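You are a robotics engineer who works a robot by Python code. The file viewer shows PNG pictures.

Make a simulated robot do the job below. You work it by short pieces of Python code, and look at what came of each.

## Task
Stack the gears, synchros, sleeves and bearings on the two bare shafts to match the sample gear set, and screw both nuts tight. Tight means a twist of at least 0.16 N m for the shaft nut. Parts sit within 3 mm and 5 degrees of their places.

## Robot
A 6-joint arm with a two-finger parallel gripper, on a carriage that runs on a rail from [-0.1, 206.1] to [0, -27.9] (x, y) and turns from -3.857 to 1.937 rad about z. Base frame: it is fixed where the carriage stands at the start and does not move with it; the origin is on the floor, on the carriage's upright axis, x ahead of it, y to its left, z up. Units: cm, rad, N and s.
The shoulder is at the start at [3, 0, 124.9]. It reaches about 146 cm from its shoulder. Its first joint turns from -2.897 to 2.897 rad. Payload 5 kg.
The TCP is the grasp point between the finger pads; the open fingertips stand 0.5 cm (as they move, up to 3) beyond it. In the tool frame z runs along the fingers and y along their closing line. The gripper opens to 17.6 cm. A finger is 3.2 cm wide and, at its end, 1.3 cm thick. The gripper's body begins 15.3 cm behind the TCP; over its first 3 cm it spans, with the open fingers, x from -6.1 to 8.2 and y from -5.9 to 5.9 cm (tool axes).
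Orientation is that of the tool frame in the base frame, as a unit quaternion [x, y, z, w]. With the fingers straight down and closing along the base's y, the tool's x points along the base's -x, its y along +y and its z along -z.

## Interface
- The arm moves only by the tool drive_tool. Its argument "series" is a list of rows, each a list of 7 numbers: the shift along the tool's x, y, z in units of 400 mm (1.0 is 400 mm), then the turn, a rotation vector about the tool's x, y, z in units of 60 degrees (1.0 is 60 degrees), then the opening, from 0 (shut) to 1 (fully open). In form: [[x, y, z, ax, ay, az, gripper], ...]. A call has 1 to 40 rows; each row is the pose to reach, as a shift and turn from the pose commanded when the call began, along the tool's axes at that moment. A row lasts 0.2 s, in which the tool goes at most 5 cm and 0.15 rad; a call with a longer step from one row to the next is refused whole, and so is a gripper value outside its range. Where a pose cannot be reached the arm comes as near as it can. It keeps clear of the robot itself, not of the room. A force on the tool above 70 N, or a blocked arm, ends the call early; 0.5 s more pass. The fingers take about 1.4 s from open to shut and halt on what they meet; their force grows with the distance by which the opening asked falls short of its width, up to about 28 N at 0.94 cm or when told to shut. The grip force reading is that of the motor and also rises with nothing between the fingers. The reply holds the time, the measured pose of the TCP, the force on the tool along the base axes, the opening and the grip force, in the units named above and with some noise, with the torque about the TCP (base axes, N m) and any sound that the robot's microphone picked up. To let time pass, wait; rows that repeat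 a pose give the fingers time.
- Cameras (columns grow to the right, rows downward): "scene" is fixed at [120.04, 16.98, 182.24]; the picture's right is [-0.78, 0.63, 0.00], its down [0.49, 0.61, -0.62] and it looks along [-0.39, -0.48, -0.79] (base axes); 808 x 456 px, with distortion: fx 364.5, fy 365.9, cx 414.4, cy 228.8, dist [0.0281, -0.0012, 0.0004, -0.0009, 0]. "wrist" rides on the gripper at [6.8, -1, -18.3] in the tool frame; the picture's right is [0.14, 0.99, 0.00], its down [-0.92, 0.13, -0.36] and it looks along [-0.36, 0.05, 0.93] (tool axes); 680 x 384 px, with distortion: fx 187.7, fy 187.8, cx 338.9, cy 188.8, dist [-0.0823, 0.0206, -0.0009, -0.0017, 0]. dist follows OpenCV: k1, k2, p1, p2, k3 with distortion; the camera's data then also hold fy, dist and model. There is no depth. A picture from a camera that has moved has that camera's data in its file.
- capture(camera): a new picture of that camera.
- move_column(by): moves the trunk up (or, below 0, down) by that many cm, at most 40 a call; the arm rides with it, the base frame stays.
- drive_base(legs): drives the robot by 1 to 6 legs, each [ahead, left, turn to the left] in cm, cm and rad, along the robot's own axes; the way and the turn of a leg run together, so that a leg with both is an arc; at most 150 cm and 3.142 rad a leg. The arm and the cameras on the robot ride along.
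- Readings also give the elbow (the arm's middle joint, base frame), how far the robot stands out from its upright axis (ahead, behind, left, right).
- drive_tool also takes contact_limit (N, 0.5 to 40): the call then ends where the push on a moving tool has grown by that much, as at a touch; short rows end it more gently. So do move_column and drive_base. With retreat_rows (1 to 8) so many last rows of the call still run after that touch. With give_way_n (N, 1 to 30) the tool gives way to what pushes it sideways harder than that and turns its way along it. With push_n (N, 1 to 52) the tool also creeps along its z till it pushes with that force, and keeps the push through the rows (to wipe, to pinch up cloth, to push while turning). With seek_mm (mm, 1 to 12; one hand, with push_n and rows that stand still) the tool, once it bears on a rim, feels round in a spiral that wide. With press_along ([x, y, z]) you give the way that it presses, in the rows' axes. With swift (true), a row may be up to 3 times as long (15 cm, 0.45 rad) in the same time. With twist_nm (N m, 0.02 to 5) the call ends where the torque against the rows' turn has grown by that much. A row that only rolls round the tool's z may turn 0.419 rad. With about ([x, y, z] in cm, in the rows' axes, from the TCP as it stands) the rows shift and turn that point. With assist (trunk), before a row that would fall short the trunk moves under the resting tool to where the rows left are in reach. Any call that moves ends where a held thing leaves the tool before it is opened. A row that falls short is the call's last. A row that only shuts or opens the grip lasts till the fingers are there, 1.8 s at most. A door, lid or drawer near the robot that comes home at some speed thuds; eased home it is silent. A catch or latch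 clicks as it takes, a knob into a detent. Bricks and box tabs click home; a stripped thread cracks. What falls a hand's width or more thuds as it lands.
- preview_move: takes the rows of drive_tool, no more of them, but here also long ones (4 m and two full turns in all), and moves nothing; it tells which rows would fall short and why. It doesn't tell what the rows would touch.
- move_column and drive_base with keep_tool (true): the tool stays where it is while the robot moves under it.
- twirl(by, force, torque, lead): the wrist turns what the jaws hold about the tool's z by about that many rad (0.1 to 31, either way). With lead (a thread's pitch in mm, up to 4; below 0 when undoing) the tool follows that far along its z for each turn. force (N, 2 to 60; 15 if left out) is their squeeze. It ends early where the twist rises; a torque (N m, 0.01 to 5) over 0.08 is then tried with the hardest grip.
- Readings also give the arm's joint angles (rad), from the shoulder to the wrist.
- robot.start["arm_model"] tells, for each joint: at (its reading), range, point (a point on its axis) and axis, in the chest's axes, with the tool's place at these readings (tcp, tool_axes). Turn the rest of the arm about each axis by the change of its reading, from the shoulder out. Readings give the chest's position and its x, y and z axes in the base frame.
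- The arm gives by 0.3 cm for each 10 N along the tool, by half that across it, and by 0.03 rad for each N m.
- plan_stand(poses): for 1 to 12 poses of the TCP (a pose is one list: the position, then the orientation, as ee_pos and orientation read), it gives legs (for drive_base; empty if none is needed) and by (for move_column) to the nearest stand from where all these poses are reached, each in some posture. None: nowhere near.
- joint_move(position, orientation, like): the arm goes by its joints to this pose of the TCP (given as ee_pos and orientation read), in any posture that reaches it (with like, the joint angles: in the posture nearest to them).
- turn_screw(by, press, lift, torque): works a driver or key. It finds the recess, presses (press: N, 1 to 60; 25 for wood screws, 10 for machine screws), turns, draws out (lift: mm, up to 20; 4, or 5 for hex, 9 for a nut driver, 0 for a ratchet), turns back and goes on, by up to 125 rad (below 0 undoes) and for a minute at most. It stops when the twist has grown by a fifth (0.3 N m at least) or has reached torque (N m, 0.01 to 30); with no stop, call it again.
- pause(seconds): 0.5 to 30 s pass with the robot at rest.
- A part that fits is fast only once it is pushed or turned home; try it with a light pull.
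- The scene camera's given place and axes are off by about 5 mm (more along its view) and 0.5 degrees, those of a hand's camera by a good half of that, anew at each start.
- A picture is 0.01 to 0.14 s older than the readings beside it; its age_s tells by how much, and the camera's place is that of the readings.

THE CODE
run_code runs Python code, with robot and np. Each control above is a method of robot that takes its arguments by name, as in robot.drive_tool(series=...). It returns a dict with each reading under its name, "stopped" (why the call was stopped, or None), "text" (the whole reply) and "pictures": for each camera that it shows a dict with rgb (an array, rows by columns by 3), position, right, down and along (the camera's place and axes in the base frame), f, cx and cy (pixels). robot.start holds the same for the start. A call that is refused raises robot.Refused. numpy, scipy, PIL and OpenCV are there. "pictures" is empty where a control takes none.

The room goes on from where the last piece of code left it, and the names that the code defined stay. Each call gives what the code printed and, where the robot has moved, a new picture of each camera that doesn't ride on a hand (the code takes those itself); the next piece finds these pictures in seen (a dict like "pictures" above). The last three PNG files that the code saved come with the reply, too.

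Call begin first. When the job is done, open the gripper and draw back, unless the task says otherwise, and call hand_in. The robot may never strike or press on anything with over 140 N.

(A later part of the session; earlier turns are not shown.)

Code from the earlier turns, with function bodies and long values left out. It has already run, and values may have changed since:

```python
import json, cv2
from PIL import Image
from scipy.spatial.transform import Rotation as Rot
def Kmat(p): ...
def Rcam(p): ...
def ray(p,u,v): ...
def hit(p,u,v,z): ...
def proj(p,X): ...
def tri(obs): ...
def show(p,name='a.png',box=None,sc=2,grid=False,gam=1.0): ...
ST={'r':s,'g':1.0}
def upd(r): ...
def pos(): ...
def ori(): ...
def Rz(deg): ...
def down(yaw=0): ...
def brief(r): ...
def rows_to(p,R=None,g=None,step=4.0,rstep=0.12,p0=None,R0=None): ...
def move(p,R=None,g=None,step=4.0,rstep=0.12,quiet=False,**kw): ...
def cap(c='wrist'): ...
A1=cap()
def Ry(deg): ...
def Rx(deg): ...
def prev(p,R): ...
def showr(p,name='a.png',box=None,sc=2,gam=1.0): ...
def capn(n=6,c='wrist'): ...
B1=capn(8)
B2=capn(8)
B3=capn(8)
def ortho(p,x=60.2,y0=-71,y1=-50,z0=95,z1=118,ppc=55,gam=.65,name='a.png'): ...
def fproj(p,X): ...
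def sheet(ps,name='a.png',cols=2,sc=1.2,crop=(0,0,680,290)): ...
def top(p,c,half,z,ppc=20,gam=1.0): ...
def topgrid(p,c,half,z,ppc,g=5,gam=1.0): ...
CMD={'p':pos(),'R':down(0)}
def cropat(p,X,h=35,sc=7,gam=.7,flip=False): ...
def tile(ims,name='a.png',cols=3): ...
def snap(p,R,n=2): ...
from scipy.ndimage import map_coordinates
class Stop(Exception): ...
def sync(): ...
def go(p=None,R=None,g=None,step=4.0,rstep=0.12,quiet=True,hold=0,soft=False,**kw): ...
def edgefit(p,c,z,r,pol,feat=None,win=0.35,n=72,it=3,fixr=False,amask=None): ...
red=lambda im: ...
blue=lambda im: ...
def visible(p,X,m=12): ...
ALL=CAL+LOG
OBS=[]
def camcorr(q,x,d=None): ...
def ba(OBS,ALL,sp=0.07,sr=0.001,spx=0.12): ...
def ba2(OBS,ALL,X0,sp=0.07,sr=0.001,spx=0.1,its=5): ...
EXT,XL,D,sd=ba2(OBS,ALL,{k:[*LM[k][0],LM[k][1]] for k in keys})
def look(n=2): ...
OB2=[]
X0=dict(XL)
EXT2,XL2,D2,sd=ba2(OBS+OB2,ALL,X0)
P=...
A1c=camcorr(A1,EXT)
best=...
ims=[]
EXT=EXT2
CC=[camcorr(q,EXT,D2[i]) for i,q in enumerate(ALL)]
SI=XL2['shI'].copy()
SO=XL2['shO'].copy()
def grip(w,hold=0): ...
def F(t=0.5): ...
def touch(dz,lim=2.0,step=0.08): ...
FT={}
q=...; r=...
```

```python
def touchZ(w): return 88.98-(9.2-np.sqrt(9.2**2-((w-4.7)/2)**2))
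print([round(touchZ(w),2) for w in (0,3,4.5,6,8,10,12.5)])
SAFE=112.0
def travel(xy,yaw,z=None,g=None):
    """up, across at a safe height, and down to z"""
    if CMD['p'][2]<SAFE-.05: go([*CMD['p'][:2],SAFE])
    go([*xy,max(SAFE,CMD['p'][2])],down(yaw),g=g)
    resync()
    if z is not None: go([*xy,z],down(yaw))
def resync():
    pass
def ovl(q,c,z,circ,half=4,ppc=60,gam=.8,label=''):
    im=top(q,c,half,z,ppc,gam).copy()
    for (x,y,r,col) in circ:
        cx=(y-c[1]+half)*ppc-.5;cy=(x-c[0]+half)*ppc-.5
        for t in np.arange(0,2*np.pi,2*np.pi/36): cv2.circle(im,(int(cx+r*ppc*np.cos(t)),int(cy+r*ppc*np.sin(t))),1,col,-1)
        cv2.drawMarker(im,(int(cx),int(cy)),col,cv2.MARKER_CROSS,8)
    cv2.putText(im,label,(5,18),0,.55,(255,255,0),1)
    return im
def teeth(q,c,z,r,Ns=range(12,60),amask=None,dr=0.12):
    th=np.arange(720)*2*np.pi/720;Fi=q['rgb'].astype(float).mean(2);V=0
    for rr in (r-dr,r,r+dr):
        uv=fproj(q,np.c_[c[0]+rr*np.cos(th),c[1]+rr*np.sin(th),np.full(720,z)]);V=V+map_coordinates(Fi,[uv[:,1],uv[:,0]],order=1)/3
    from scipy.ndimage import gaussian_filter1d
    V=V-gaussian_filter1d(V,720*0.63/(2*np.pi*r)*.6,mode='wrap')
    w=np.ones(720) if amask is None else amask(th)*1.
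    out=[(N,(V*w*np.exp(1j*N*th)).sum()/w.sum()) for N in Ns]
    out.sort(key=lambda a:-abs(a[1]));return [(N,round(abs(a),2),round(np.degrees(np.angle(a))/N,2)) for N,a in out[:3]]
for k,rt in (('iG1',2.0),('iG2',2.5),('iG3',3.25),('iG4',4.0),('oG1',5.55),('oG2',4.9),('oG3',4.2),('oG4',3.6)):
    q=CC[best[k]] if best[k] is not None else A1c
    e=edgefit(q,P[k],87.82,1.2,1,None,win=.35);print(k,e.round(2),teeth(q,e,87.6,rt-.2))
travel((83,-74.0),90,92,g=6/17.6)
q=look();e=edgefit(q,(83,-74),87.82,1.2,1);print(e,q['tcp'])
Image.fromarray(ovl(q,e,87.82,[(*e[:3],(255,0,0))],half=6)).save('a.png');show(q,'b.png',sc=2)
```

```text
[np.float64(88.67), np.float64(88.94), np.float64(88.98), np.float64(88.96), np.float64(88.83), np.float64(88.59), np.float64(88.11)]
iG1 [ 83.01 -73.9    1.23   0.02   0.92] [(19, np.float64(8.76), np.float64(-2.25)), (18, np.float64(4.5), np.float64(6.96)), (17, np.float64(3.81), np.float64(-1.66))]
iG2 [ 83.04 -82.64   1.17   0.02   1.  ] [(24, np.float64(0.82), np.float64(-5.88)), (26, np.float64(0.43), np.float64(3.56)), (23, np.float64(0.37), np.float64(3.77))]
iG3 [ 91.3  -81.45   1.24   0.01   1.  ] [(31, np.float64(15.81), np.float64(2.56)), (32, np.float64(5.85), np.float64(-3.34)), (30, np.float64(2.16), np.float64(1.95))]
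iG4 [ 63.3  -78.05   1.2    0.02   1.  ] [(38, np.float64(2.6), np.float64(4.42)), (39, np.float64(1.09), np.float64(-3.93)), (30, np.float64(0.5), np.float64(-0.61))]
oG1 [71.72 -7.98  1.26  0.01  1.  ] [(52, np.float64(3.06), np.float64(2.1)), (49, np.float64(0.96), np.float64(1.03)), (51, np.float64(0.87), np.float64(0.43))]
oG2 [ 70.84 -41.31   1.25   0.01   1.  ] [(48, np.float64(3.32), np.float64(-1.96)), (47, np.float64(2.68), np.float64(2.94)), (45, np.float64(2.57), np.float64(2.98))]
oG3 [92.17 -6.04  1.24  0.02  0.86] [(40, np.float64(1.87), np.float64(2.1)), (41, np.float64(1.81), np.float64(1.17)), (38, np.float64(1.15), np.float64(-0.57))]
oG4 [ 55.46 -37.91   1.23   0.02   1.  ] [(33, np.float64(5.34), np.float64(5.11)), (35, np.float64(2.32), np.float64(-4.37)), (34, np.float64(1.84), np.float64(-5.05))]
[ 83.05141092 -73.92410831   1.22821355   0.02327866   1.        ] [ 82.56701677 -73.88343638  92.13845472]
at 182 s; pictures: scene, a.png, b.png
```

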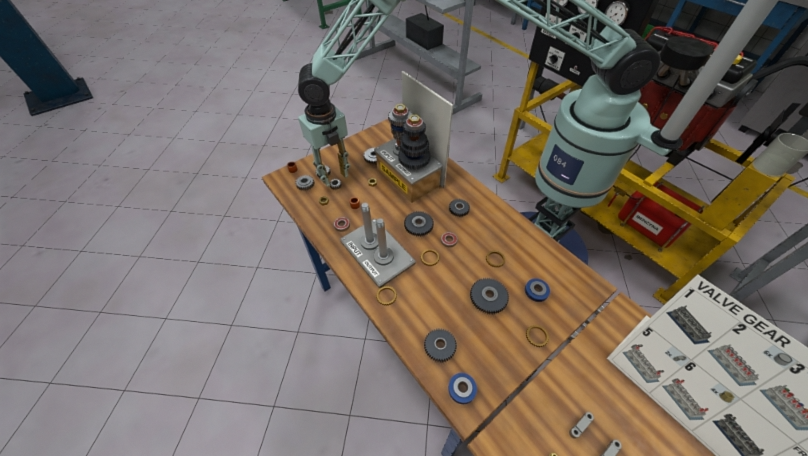

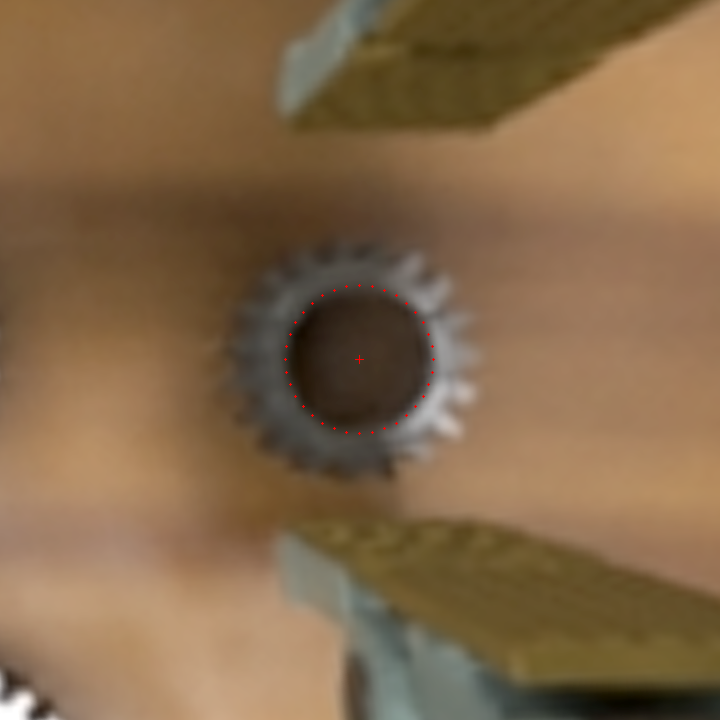

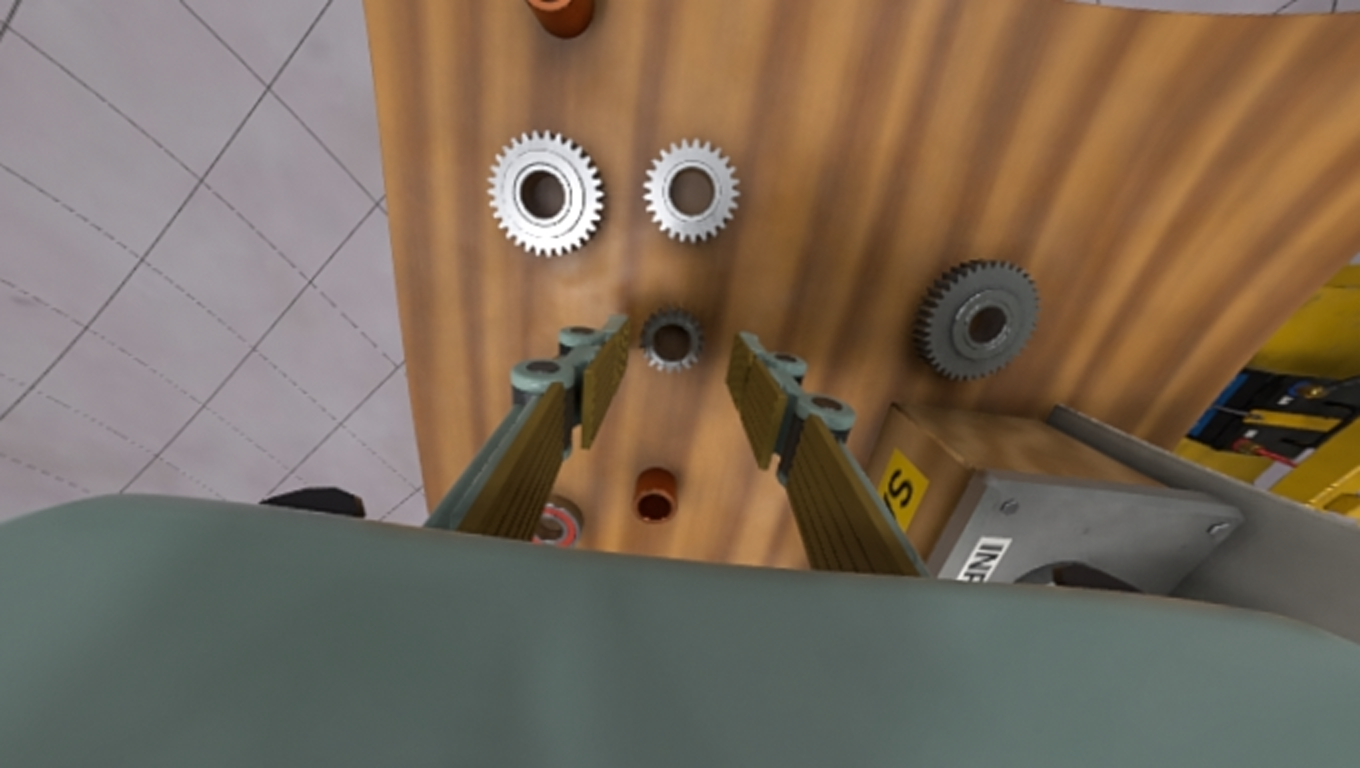

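```python
def settle(p,R=None,tol=0.08,n=4,atol=0.004,ztol=None,verbose=False):
    p=np.array(p,float);R=CMD['R'] if R is None else R
    ztol=ztol or 1.5*tol
    if np.linalg.norm(p-CMD['p'])>1e-6 or (R*CMD['R'].inv()).magnitude()>1e-6: go(p,R)
    for i in range(n+1):
        q=look(2);e=p-q['tcp'];ea=(R*q['Rt'].inv()).as_rotvec()
        if verbose: print('  settle',e.round(2),ea.round(4))
        if (np.linalg.norm(e[:2])<tol and abs(e[2])<ztol and np.linalg.norm(ea)<atol) or i==n: break
        k=1. if np.linalg.norm(e)>.25 else .7
        CMD['p']=p-k*e;CMD['R']=Rot.from_rotvec(-ea*(1. if np.linalg.norm(ea)>.006 else .7))*R;go(p,R)
    return q
def inhand(q,c,ztop,r,pol,feat=None,win=.35,**kw):
    e=edgefit(q,c,ztop,r,pol,feat,win=win,**kw)
    off=q['Rt'].inv().apply(np.r_[e[:2],ztop]-q['tcp'])
    return off,e
q=settle([83.04,-73.92,91.5],down(90),verbose=True)
zg=touchZ(4.2)+.35
q=settle([83.04,-73.92,zg],down(90),verbose=True)
f0,t0=F()
r=grip(3.0,2);brief(r);print(F(),f0)
q=look();off,e=inhand(q,(83.04,-73.92),87.82,1.22,1);print(off,e,q['tcp'])
ims=[ovl(q,e,87.82,[(*e[:3],(255,0,0))],half=4)]
go(CMD['p']+[0,0,4],step=1);print(F())
q=look();zt=q['tcp'][2]-off[2];off2,e=inhand(q,q['tcp'][:2],zt,1.22,1);print(off2,e,q['tcp']);brief(ST['r'])
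ims.append(ovl(q,e,zt,[(*e[:3],(255,0,0))],half=4));tile(ims,cols=2)
```

```text
settle [ 0.35 -0.03 -0.19] [-0.0001  0.0035  0.0014]
  settle [-0.07 -0.11  0.13] [-0.0002  0.0028  0.0014]
  settle [-0.19 -0.01  0.08] [-0.0006  0.0023  0.0008]
  settle [ 0.03  0.04 -0.02] [ 0.0004 -0.0086  0.0018]
  settle [-0.07 -0.05  0.02] [ 0.0003  0.0023 -0.0062]
  settle [-0.06 -0.08  0.06] [-0.0012  0.003  -0.0061]
  settle [-0.02 -0.03 -0.06] [-0.0019  0.0041  0.0021]
  settle [-0.05  0.1  -0.06] [ 0.0068 -0.002   0.0019]
  settle [ 0.04 -0.05  0.04] [-0.0005  0.0031  0.0018]
t 193.8 p [83.06, -73.9, 89.26] F [0.1, 0.0, 0.8] T [-0.02, -0.01, 0.02] w 3.64 gf 16.5 stop None 
(array([-0.6, -0.4, -0.4]), array([-0.01,  0.03, -0.02])) [-0.6 -0.1 -0.6]
[0.08476327 0.02756481 1.45270177] [ 83.0391921  -73.95697754   1.21305742   0.03394919   0.86111111] [ 83.066172   -73.87660689  89.27296239]
(array([ 0.1,  0.3, -1.2]), array([ 0.  ,  0.01, -0.02]))
[ 0.21924162 -0.01425574  1.45223215] [ 82.98632832 -74.06219474   1.34578518   0.04245474   0.5       ] [ 82.97328262 -73.84601032  93.33376357]
t 197.1 p [83.03, -73.92, 93.45] F [-0.5, -0.4, -0.6] T [-0.01, 0.01, -0.02] w 3.64 gf 15.2 stop None
at 197 s; pictures: scene, a.png
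```

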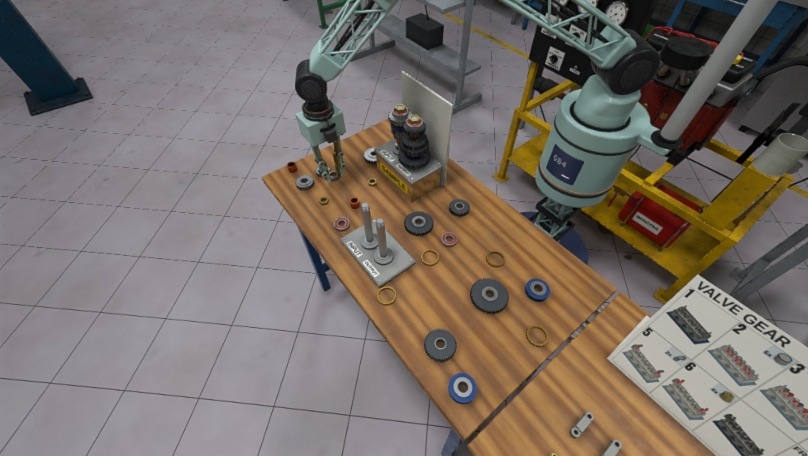

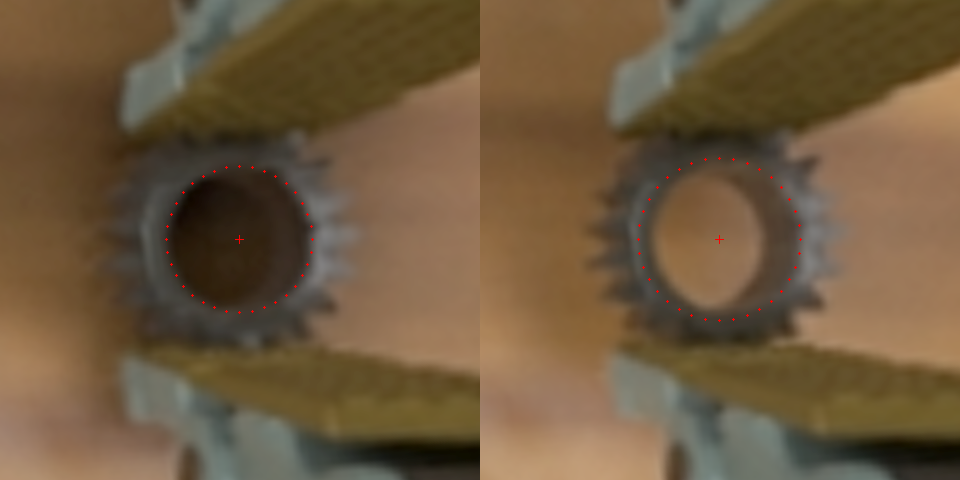

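```python
grip(2.65,1);brief(ST['r'])
H={'off':np.array([.08,.02,1.45]),'h':2.1}
def tcp_for(S,zbot,R=None):
    R=CMD['R'] if R is None else R
    return np.r_[S[:2],zbot+H['h']]-R.apply(H['off'])
def hover(S,yaw,gap=.5):
    R=down(yaw);p=tcp_for(S,S[2]+gap,R)
    travel(p[:2],yaw); q=settle(p+[0,0,.6],R,n=2,atol=.005);q=settle(p,R,atol=.006,n=3)
    c=q['tcp']+q['Rt'].apply(H['off']);print('hover: part at',c.round(2),'err',(c[:2]-S[:2]).round(2))
    return q,c
q,c=hover(SI,90)
tile([ovl(q,c,c[2],[(*c[:2],1.22,(255,0,0))],half=4),ovl(q,SI,SI[2],[(*SI[:2],.9,(0,255,0))],half=4)],cols=2);show(q,'b.png',sc=2);print(F())
```

```text
t 197.6 p [82.91, -73.93, 93.63] F [-1.0, -0.1, -1.3] T [0.02, 0.0, 0.01] w 3.64 gf 27.1 stop None 
hover: part at [ 87.91 -44.49 107.68] err [-0.03 -0.06]
(array([0.4, 0.3, 0. ]), array([-0.03,  0.01,  0.01]))
at 205 s; pictures: scene, a.png, b.png
```

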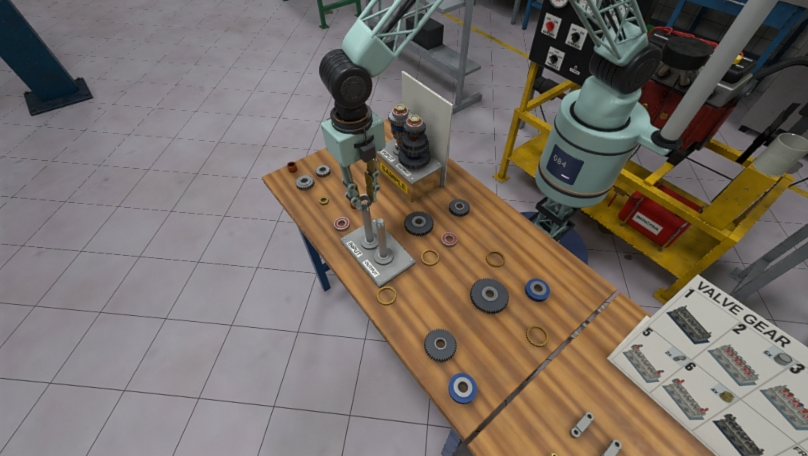

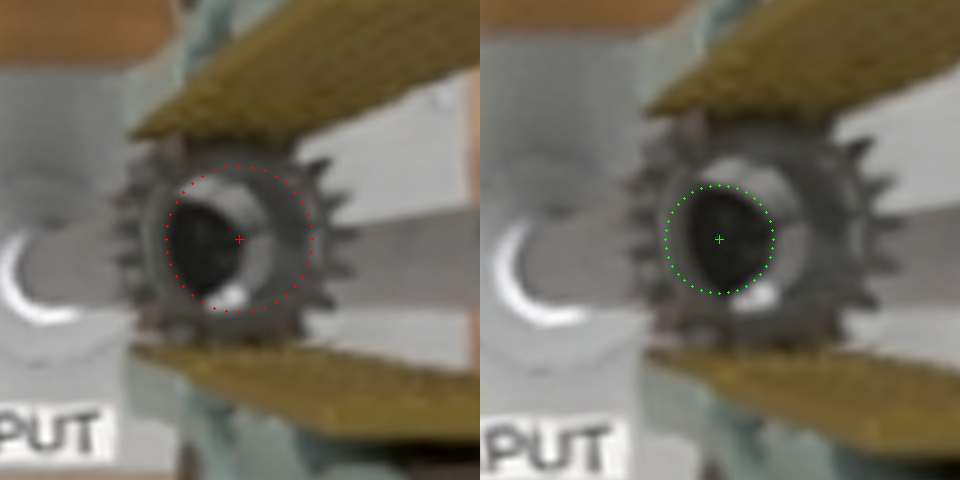

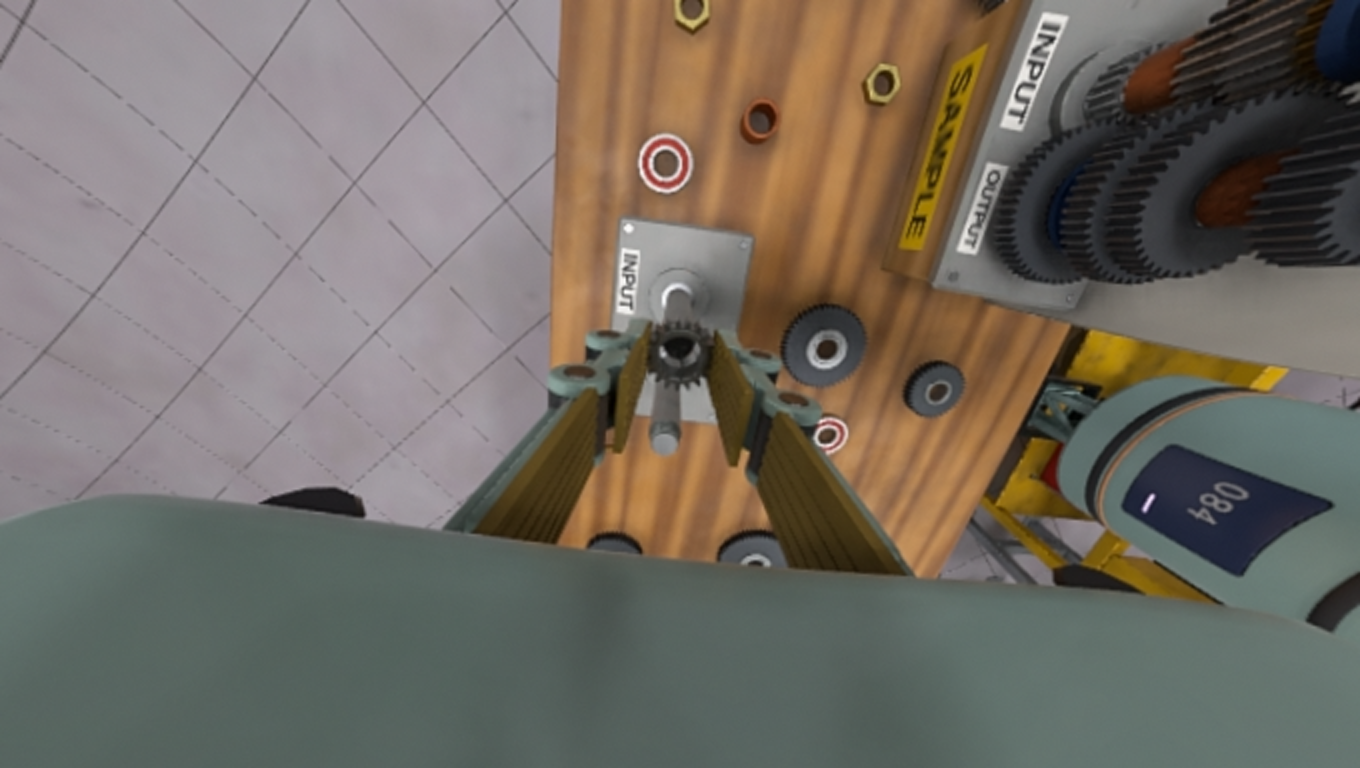

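```python
def zbot(): return pos()[2]-H['off'][2]-H['h']
def stepdown(dz,step,lim,dxy=(0,0)):
    p0=CMD['p'].copy();p=p0+[dxy[0],dxy[1],-dz]
    rows=rows_to(p,CMD['R'],None,step,.12,p0,CMD['R']);assert len(rows)<=40
    r=upd(robot.drive_tool(series=rows,contact_limit=lim))
    if r['stopped']:
        fr=np.clip((p0[2]-pos()[2])/dz,0,1);CMD['p']=p0+(p-p0)*fr;CMD['p'][2]=pos()[2]
    else: CMD['p']=p
    return r
def sounds(r):
    return [l for l in r['text'].split('\n') if any(k in l.lower() for k in ('sound','click','thud','hear','crack'))]
def lower(ztarget,f0,seg=2.5,step=.4,lim=6,k=0.008,verbose=True):
    dxy=np.zeros(2)
    while True:
        rem=CMD['p'][2]-H['off'][2]-H['h']-ztarget
        if rem<.03: return False
        r=stepdown(min(seg,rem),step,lim,dxy);snd=sounds(r)
        f,t=F();f=f-f0
        if verbose: print('  zbot %.2f'%zbot(),pos()[:2],'dF',f.round(1),t,'w',ST['r']['gripper_width'],'STOP' if r['stopped'] else '',snd)
        if r['stopped']: return True
        dxy=np.clip(f[:2]*k,-.1,.1)*(np.abs(f[:2])>1.5)
f0=np.mean([F(1)[0] for i in range(2)],0);print(f0)
st=lower(102,f0,seg=1.2,step=.15,lim=5)
if not st: st=lower(90,f0)
q=look();show(q,'b.png',sc=2)
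```

```text
[ 0.2  -0.3  -0.25]
  zbot 104.38 [ 87.87 -44.48] dF [ 0.1  0.2 -0.4] [-0.01 -0.01 -0.01] w 3.64  []
  zbot 103.18 [ 87.97 -44.37] dF [ 3.  -0.9 -1. ] [-0.06 -0.14  0.02] w 3.64  []
  zbot 102.12 [ 87.97 -44.42] dF [ 2.  -0.9 -0.2] [-0.01 -0.04 -0.04] w 3.64  []
  zbot 99.47 [ 87.98 -44.42] dF [ 1.8 -1.1 -1. ] [-0.04 -0.06 -0.02] w 3.64  []
  zbot 97.01 [ 87.9  -44.39] dF [ 2.7 -1.2 -1.4] [0.   0.02 0.  ] w 3.64  []
  zbot 94.59 [ 88.1 -44.4] dF [ 2.3 -1.5 -0. ] [-0.04 -0.02  0.  ] w 3.64  []
  zbot 92.05 [ 88.03 -44.34] dF [-0.4  0.4 -0.2] [-0.02  0.01  0.02] w 3.64  []
  zbot 89.92 [ 88.01 -44.38] dF [ 0.4  1.1 -2. ] [-0.01 -0.01  0.  ] w 3.64  []
at 227 s; pictures: scene, b.png
```

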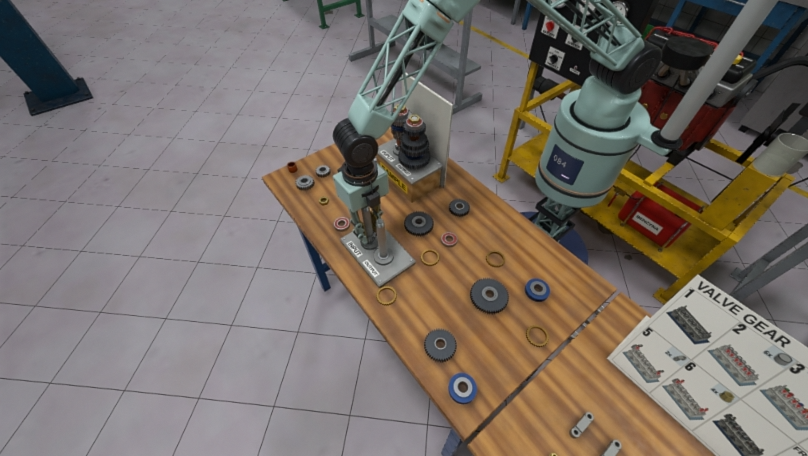

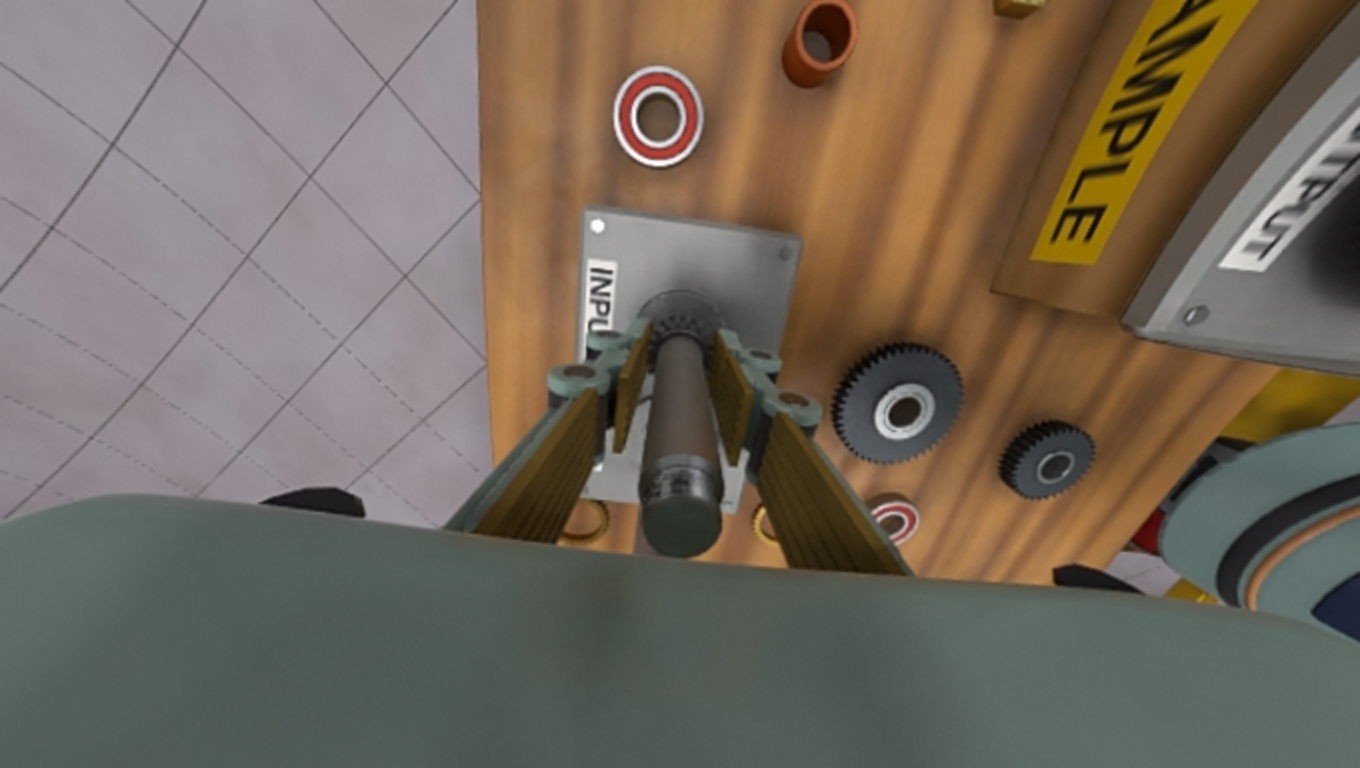

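```python
st=lower(87.5,f0,seg=2.5,step=.1,lim=5)
print(ST['r']['text']);q=look();print(q['tcp'],q['tcp'][2]-3.55)
```

```text
zbot 88.79 [ 88.08 -44.51] dF [0.8 0.5 0.4] [ 0.   -0.03  0.03] w 3.64 STOP []
clock: 231.2
ee_pos: [88.08, -44.51, 92.34]
orientation: [-0.706, 0.708, 0.002, 0.001]
wrist_force: [1.0, 0.2, 0.1]
mean force: [0.04, 0.17, 0.08]
torque: [0.0, -0.03, 0.03]
gripper_width: 3.64
grip_force: 26.7
joint angles: [0.197, 0.927, 0.0, 1.564, 0.005, 0.651, -1.77]
elbow: [56.56, -38.0, 160.29]
trunk travel left (down, up): [-21.6, 13.4]
robot x, y, heading: [-0.03, -27.68, 0.003]
stands out: [94.5, 24.7, 256.6, 26.0]
chest position: [0.05, -27.52, 124.99]
chest axes: [[1.0, 0.0, 0.0], [0.0, 1.0, 0.0], [0.0, 0.0, 1.0]]
[ 88.07274171 -44.40455857  92.29229692] 88.74229692048785
at 232 s; pictures: scene
```

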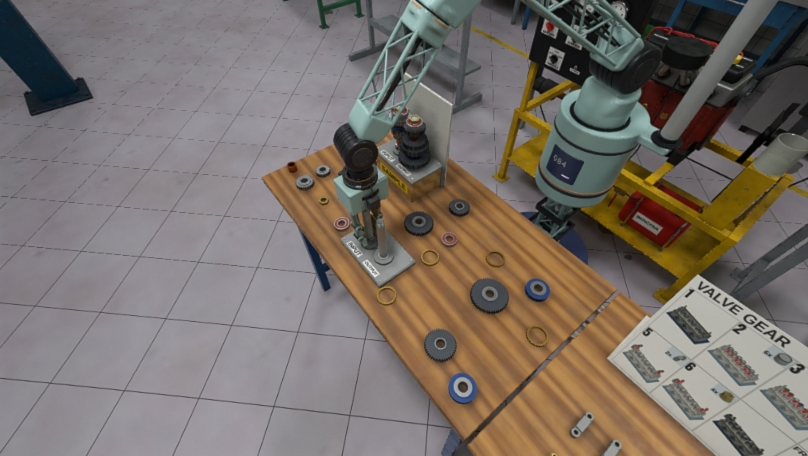

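```python
def F(t=0.5):
    r=upd(robot.pause(seconds=t));return np.array(r.get('mean force',r['wrist_force'])),np.array(r['torque'])
def release(w,up=True):
    r=grip(w,1);print('released',r['gripper_width'],sounds(r))
    if up:
        go(CMD['p']+[0,0,3],step=1,contact_limit=8)
        q=look(3)
        go([*CMD['p'][:2],SAFE],step=3);return q
qI1=release(6.0)
show(qI1,'b.png',box=(240,100,440,280),sc=5,gam=.7)
B2c=camcorr(B2,EXT);B3c=camcorr(B3,EXT);B1c=camcorr(B1,EXT)
# sample shaft spacing is 7.2: find the plane x
for Bc in (B2c,B3c):
    print(Bc['position'])
a=ortho(B3c,x=60.75,z0=95.5,z1=114.5,y0=-69.5,y1=-51,ppc=70,name='a.png')
for i in (0,3,4): pass
```

```text
released 5.92 []
[ 84.91168871 -59.61332495 112.68658198]
[ 88.87103422 -59.58219357 105.61614563]
at 236 s; pictures: scene, b.png, a.png
```

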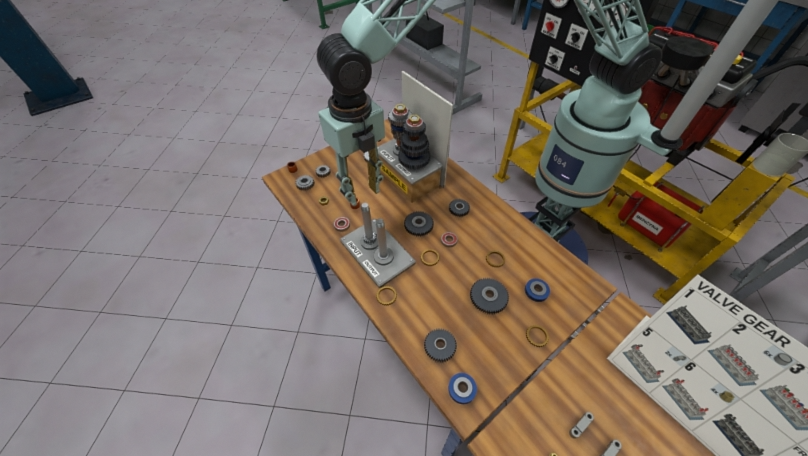

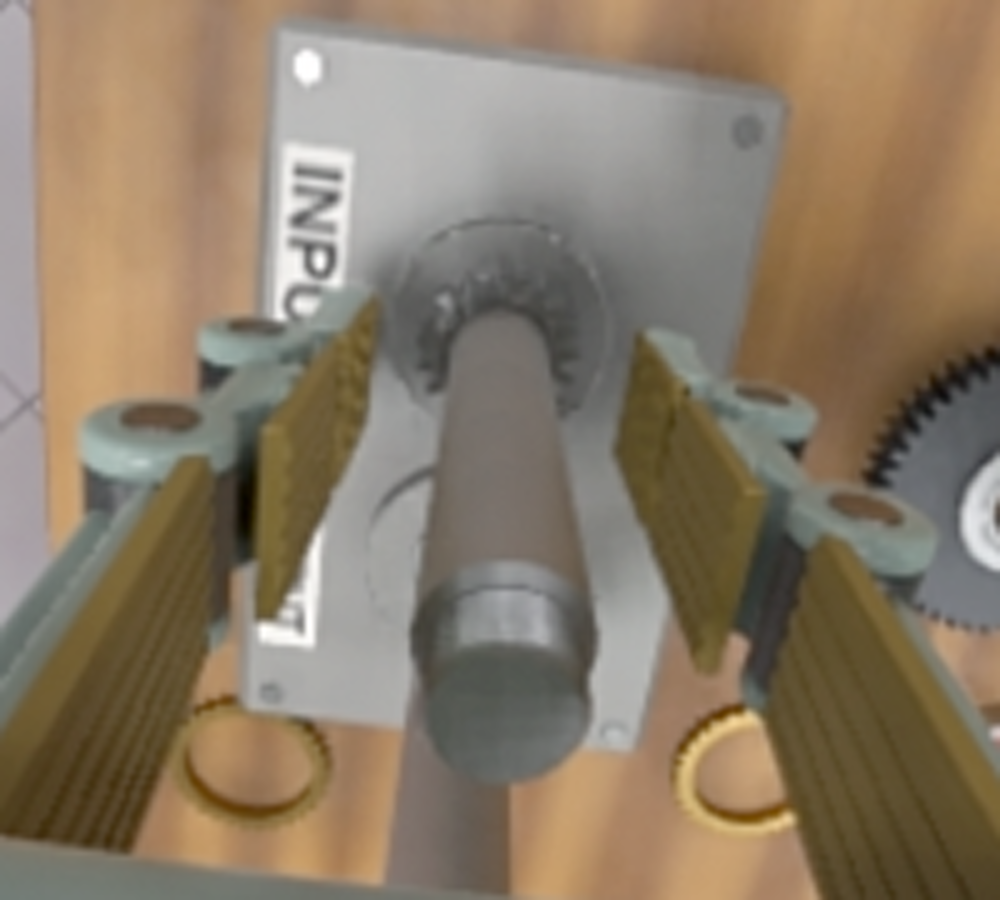

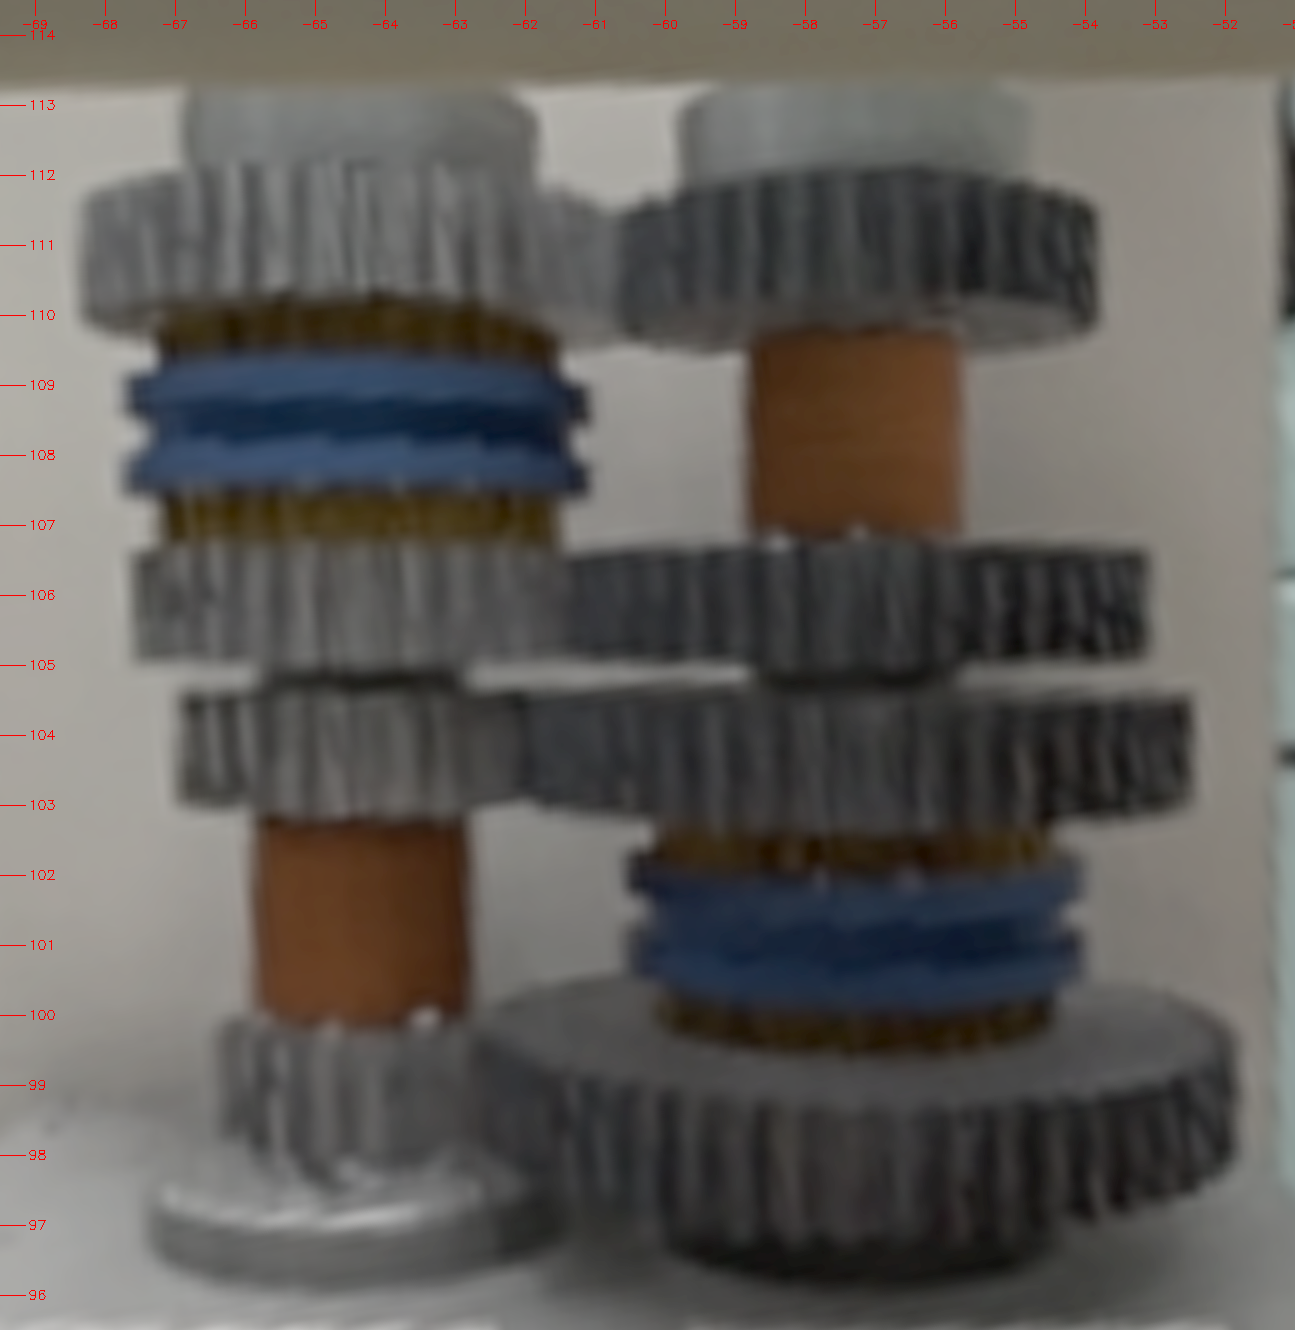

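```python
Z0=88.73;ZT=85.8
def vis_mask(q,c,z,r,shafts=(SI,SO)):
    def m(th):
        Pp=np.c_[c[0]+r*np.cos(th),c[1]+r*np.sin(th),np.full(len(th),z)];ok=np.ones(len(th),bool)
        for S in shafts:
            for zz in np.arange(z,105.1,.5):
                t=(zz-z)/(q['position'][2]-z);X=Pp+(q['position']-Pp)*t
                ok&=np.linalg.norm(X[:,:2]-S[:2],axis=1)>1.3
        return ok
    return m
print(teeth(qI1,SI,Z0+1.8,1.9,range(15,24),vis_mask(qI1,SI,Z0+1.8,1.9)))
go([88.5,-51,111],down(0),g=1.0)
q1=look(4);print(teeth(q1,SI,Z0+1.8,1.9,range(15,24),vis_mask(q1,SI,Z0+1.8,1.9)))
ims=[ovl(qI1,SI,Z0+1.8,[(*SI[:2],2.1,(255,0,0))],half=4),ovl(q1,SI,Z0+1.8,[(*SI[:2],2.1,(255,0,0))],half=4)]
go([88.5,-51,112])
travel((71.68,-8.04),-90,93,g=14/17.6)
q=settle([71.68,-8.04,92],down(-90),n=2,atol=.006)
e=edgefit(q,(71.68,-8.04),87.8,1.24,1);print(e);print(teeth(q,e,87.6,5.25,range(45,60)),teeth(q,e,87.6,5.35,range(45,60)))
ims.append(ovl(q,e,87.6,[(*e[:2],5.4,(255,0,0))],half=8,ppc=30));tile(ims)
```

```text
[(17, np.float64(1.87), np.float64(4.85)), (19, np.float64(1.84), np.float64(4.52)), (22, np.float64(1.38), np.float64(-5.35))]
[(19, np.float64(6.18), np.float64(-1.41)), (20, np.float64(4.5), np.float64(-4.24)), (18, np.float64(3.17), np.float64(4.24))]
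[71.75655902 -8.00815964  1.25020331  0.01355874  0.83333333]
[(52, np.float64(3.1), np.float64(-2.15)), (57, np.float64(1.42), np.float64(-2.53)), (54, np.float64(1.42), np.float64(0.66))] [(52, np.float64(3.14), np.float64(-2.22)), (57, np.float64(1.45), np.float64(-2.55)), (54, np.float64(1.22), np.float64(0.48))]
at 248 s; pictures: scene, a.png
```

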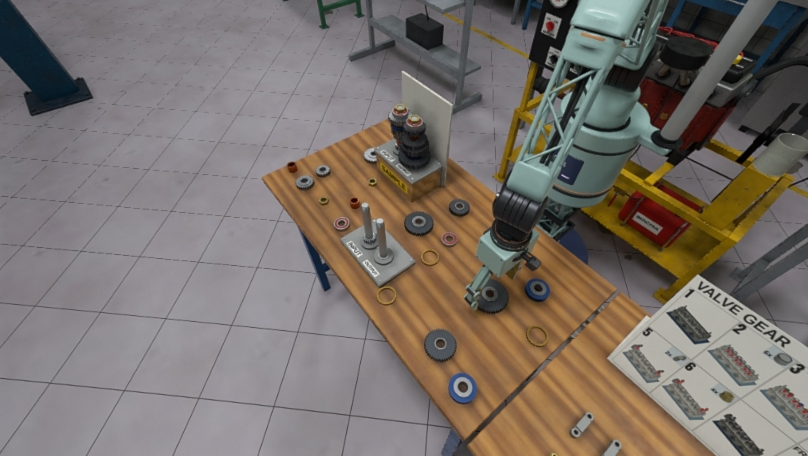

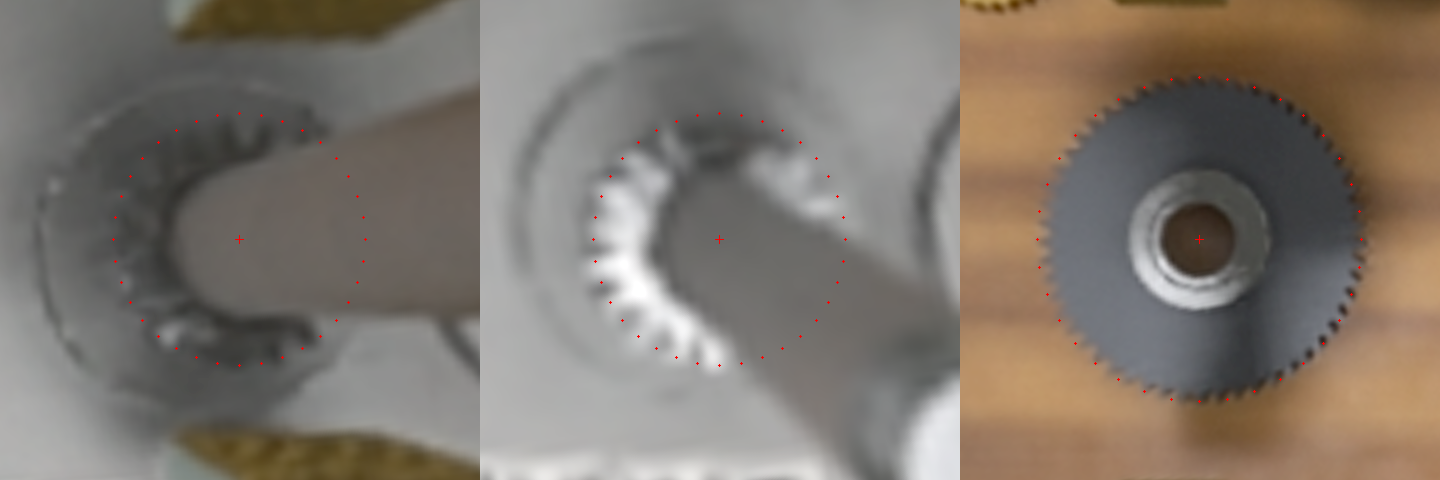

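```python
def phase(q,c,z,r,N,feat=None,amask=None):
    o=dict(q)
    if feat is not None: o['rgb']=np.repeat(feat(q['rgb'].astype(float))[...,None],3,2)
    return teeth(o,c,z,r,range(N-2,N+3),amask)
print(phase(q,e,87.6,5.25,52,blue),phase(CC[11],XL2['oG1'],87.6,5.25,52,blue))
def mesh_yaw(phi_i,Ni,phi_o,No):
    pi_,po=360/Ni,360/No
    u=-((phi_i-90)/pi_);want=-90+(u+.5)*po
    return (want-phi_o+po/2)%po-po/2
def pick(c,yaw,w,ztop,h,tipz=.35,r=1.24,pol=1,feat=None,sq=1.0,wopen=None):
    R=down(yaw)
    if wopen is not None: grip(wopen)
    zg=touchZ(w)+tipz
    go([c[0],c[1],zg+1.2],R,step=1.5,contact_limit=8)
    q=settle([c[0],c[1],zg+1.2],R,n=1,atol=.006)
    go([c[0],c[1],zg],R,step=.3,contact_limit=6)
    q=settle([c[0],c[1],zg],R,n=2,atol=.006,tol=.1,ztol=.1)
    f0,_=F()
    rr=grip(w+.3,0);rr=grip(w-.2-sq,2);brief(rr);f1,t1=F();print('dF',(f1-f0).round(1),t1)
    q=look(3);off,e=inhand(q,c,ztop,r,pol,feat);print('off',off.round(2),'fit',e.round(2),'tcp',q['tcp'].round(2))
    H.update(off=off,h=h,yaw=yaw,r=r,w=ST['r']['gripper_width'])
    ims=[ovl(q,e,ztop,[(*e[:3],(255,0,0))],half=max(4,w/2+1),ppc=480/2/max(4,w/2+1),label='gripped')]
    go(CMD['p']+[0,0,4],step=.7);f2,t2=F();print('lifted dF',(f2-f0).round(1),t2,'w',ST['r']['gripper_width'])
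    q2=look(3);c2=q2['tcp']+q2['Rt'].apply(off)
    ims.append(ovl(q2,c2,c2[2],[(*c2[:2],e[2],(255,0,0))],half=max(4,w/2+1),ppc=480/2/max(4,w/2+1),label='lifted'))
    return [cv2.resize(i,(480,480)) for i in ims],q,q2
ims,qa,qb=pick(e[:2],-90,10.3,87.8,2.0,tipz=.3,wopen=12.3)
tile(ims,cols=2)
```

```text
[(53, np.float64(1.81), np.float64(-0.57)), (52, np.float64(1.2), np.float64(0.68)), (54, np.float64(0.56), np.float64(1.51))] [(53, np.float64(3.49), np.float64(-0.45)), (54, np.float64(0.98), np.float64(1.02)), (52, np.float64(0.82), np.float64(-2.03))]
t 255.3 p [71.74, -8.13, 88.92] F [-1.6, 0.2, -0.6] T [-0.04, 0.11, -0.02] w 10.43 gf 27.8 stop None 
dF [-3.1 -0.5  0.6] [0.01 0.07 0.03]
off [0.01 0.05 1.11] fit [71.8  -8.05  1.24  0.02  1.  ] tcp [71.75 -8.06 88.91]
lifted dF [ -0.1  -0.5 -10.2] [ 0.02 -0.02  0.01] w 10.43
at 259 s; pictures: scene, a.png
```

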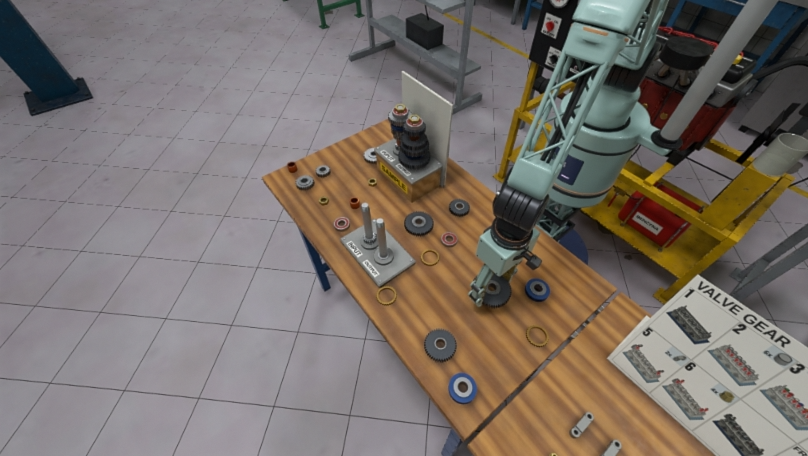

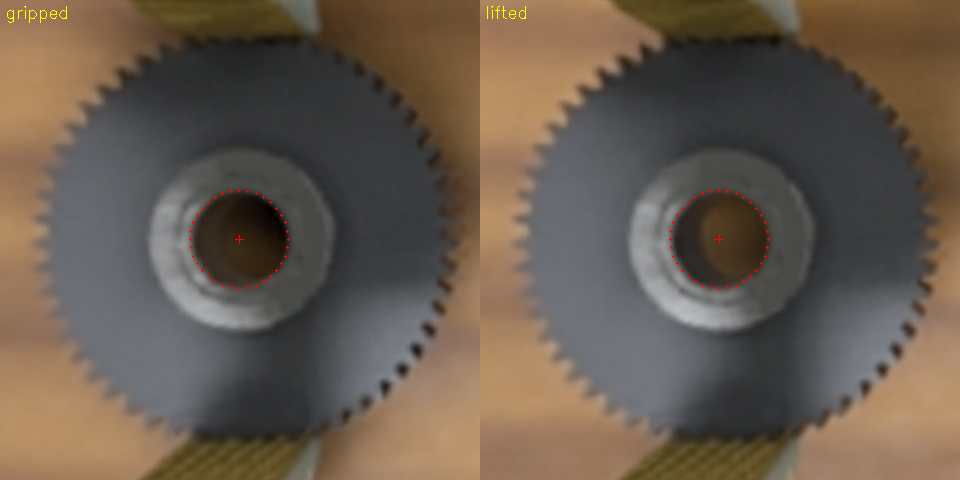

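```python
def hphase(q,r,N,feat=blue):
    c=q['tcp']+q['Rt'].apply(H['off']);return phase(q,c,c[2]-.2,r,N,feat)
print(hphase(qb,5.3,53),hphase(qa,5.3,53))
ph=[a for a in hphase(qb,5.3,53) if a[0]==53][0][2]
dy=mesh_yaw(-1.8,19,ph,53);print(dy)
q,c=hover(SO,-90+dy)
def hovim(q,c,S): return [ovl(q,c,c[2],[(*c[:2],H['r'],(255,0,0))],half=4),ovl(q,S,S[2],[(*S[:2],.9,(0,255,0))],half=4)]
tile(hovim(q,c,SO),cols=2)
```

```text
[(53, np.float64(2.91), np.float64(-0.4)), (52, np.float64(1.54), np.float64(0.84)), (51, np.float64(0.94), np.float64(3.13))] [(53, np.float64(2.31), np.float64(-0.39)), (52, np.float64(1.43), np.float64(0.93)), (51, np.float64(0.84), np.float64(3.0))]
1.0452830188679343
hover: part at [ 87.93 -37.18 107.52] err [-0.02  0.05]
at 267 s; pictures: scene, a.png
```

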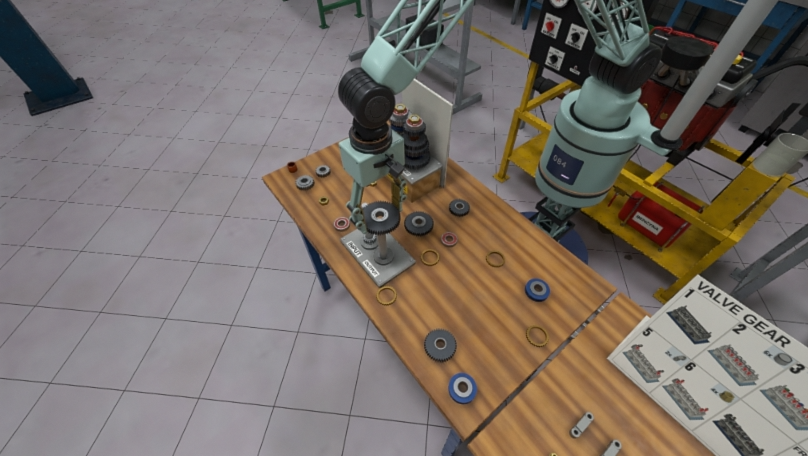

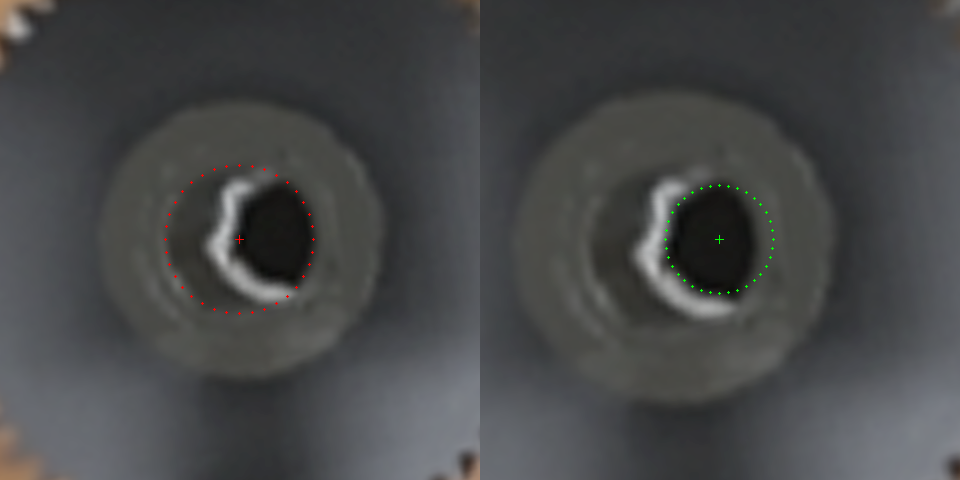

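```python
def insert(zseat,slow=2.3,lim=5):
    f0=F(1)[0];H['f0']=f0;print('f0',f0)
    st=lower(max(102.6,zseat+slow),f0,seg=1.5,step=.15,lim=lim)
    if not st: st=lower(zseat+slow,f0,seg=3,lim=lim+2)
    if not st: st=lower(zseat-.6,f0,seg=3.2,step=.1,lim=lim)
    q=look(3);zb=q['tcp'][2]-H['off'][2]-H['h'];print('stopped',st,'zbot %.2f'%zb,'expected %.2f'%zseat)
    return q,st,zb
q,st,zb=insert(Z0);show(q,'b.png',box=(220,90,460,280),sc=4,gam=.7)
```

```text
f0 [ -0.04   0.02 -10.51]
  zbot 103.97 [ 87.94 -37.07] dF [0.1 0.4 0.2] [ 0.    0.   -0.03] w 10.43  []
  zbot 103.31 [ 88.06 -37.24] dF [ 1.  -3.7 -0.3] [-0.12  0.01 -0.02] w 10.43 STOP []
stopped True zbot 103.28 expected 88.73
at 274 s; pictures: scene, b.png
```

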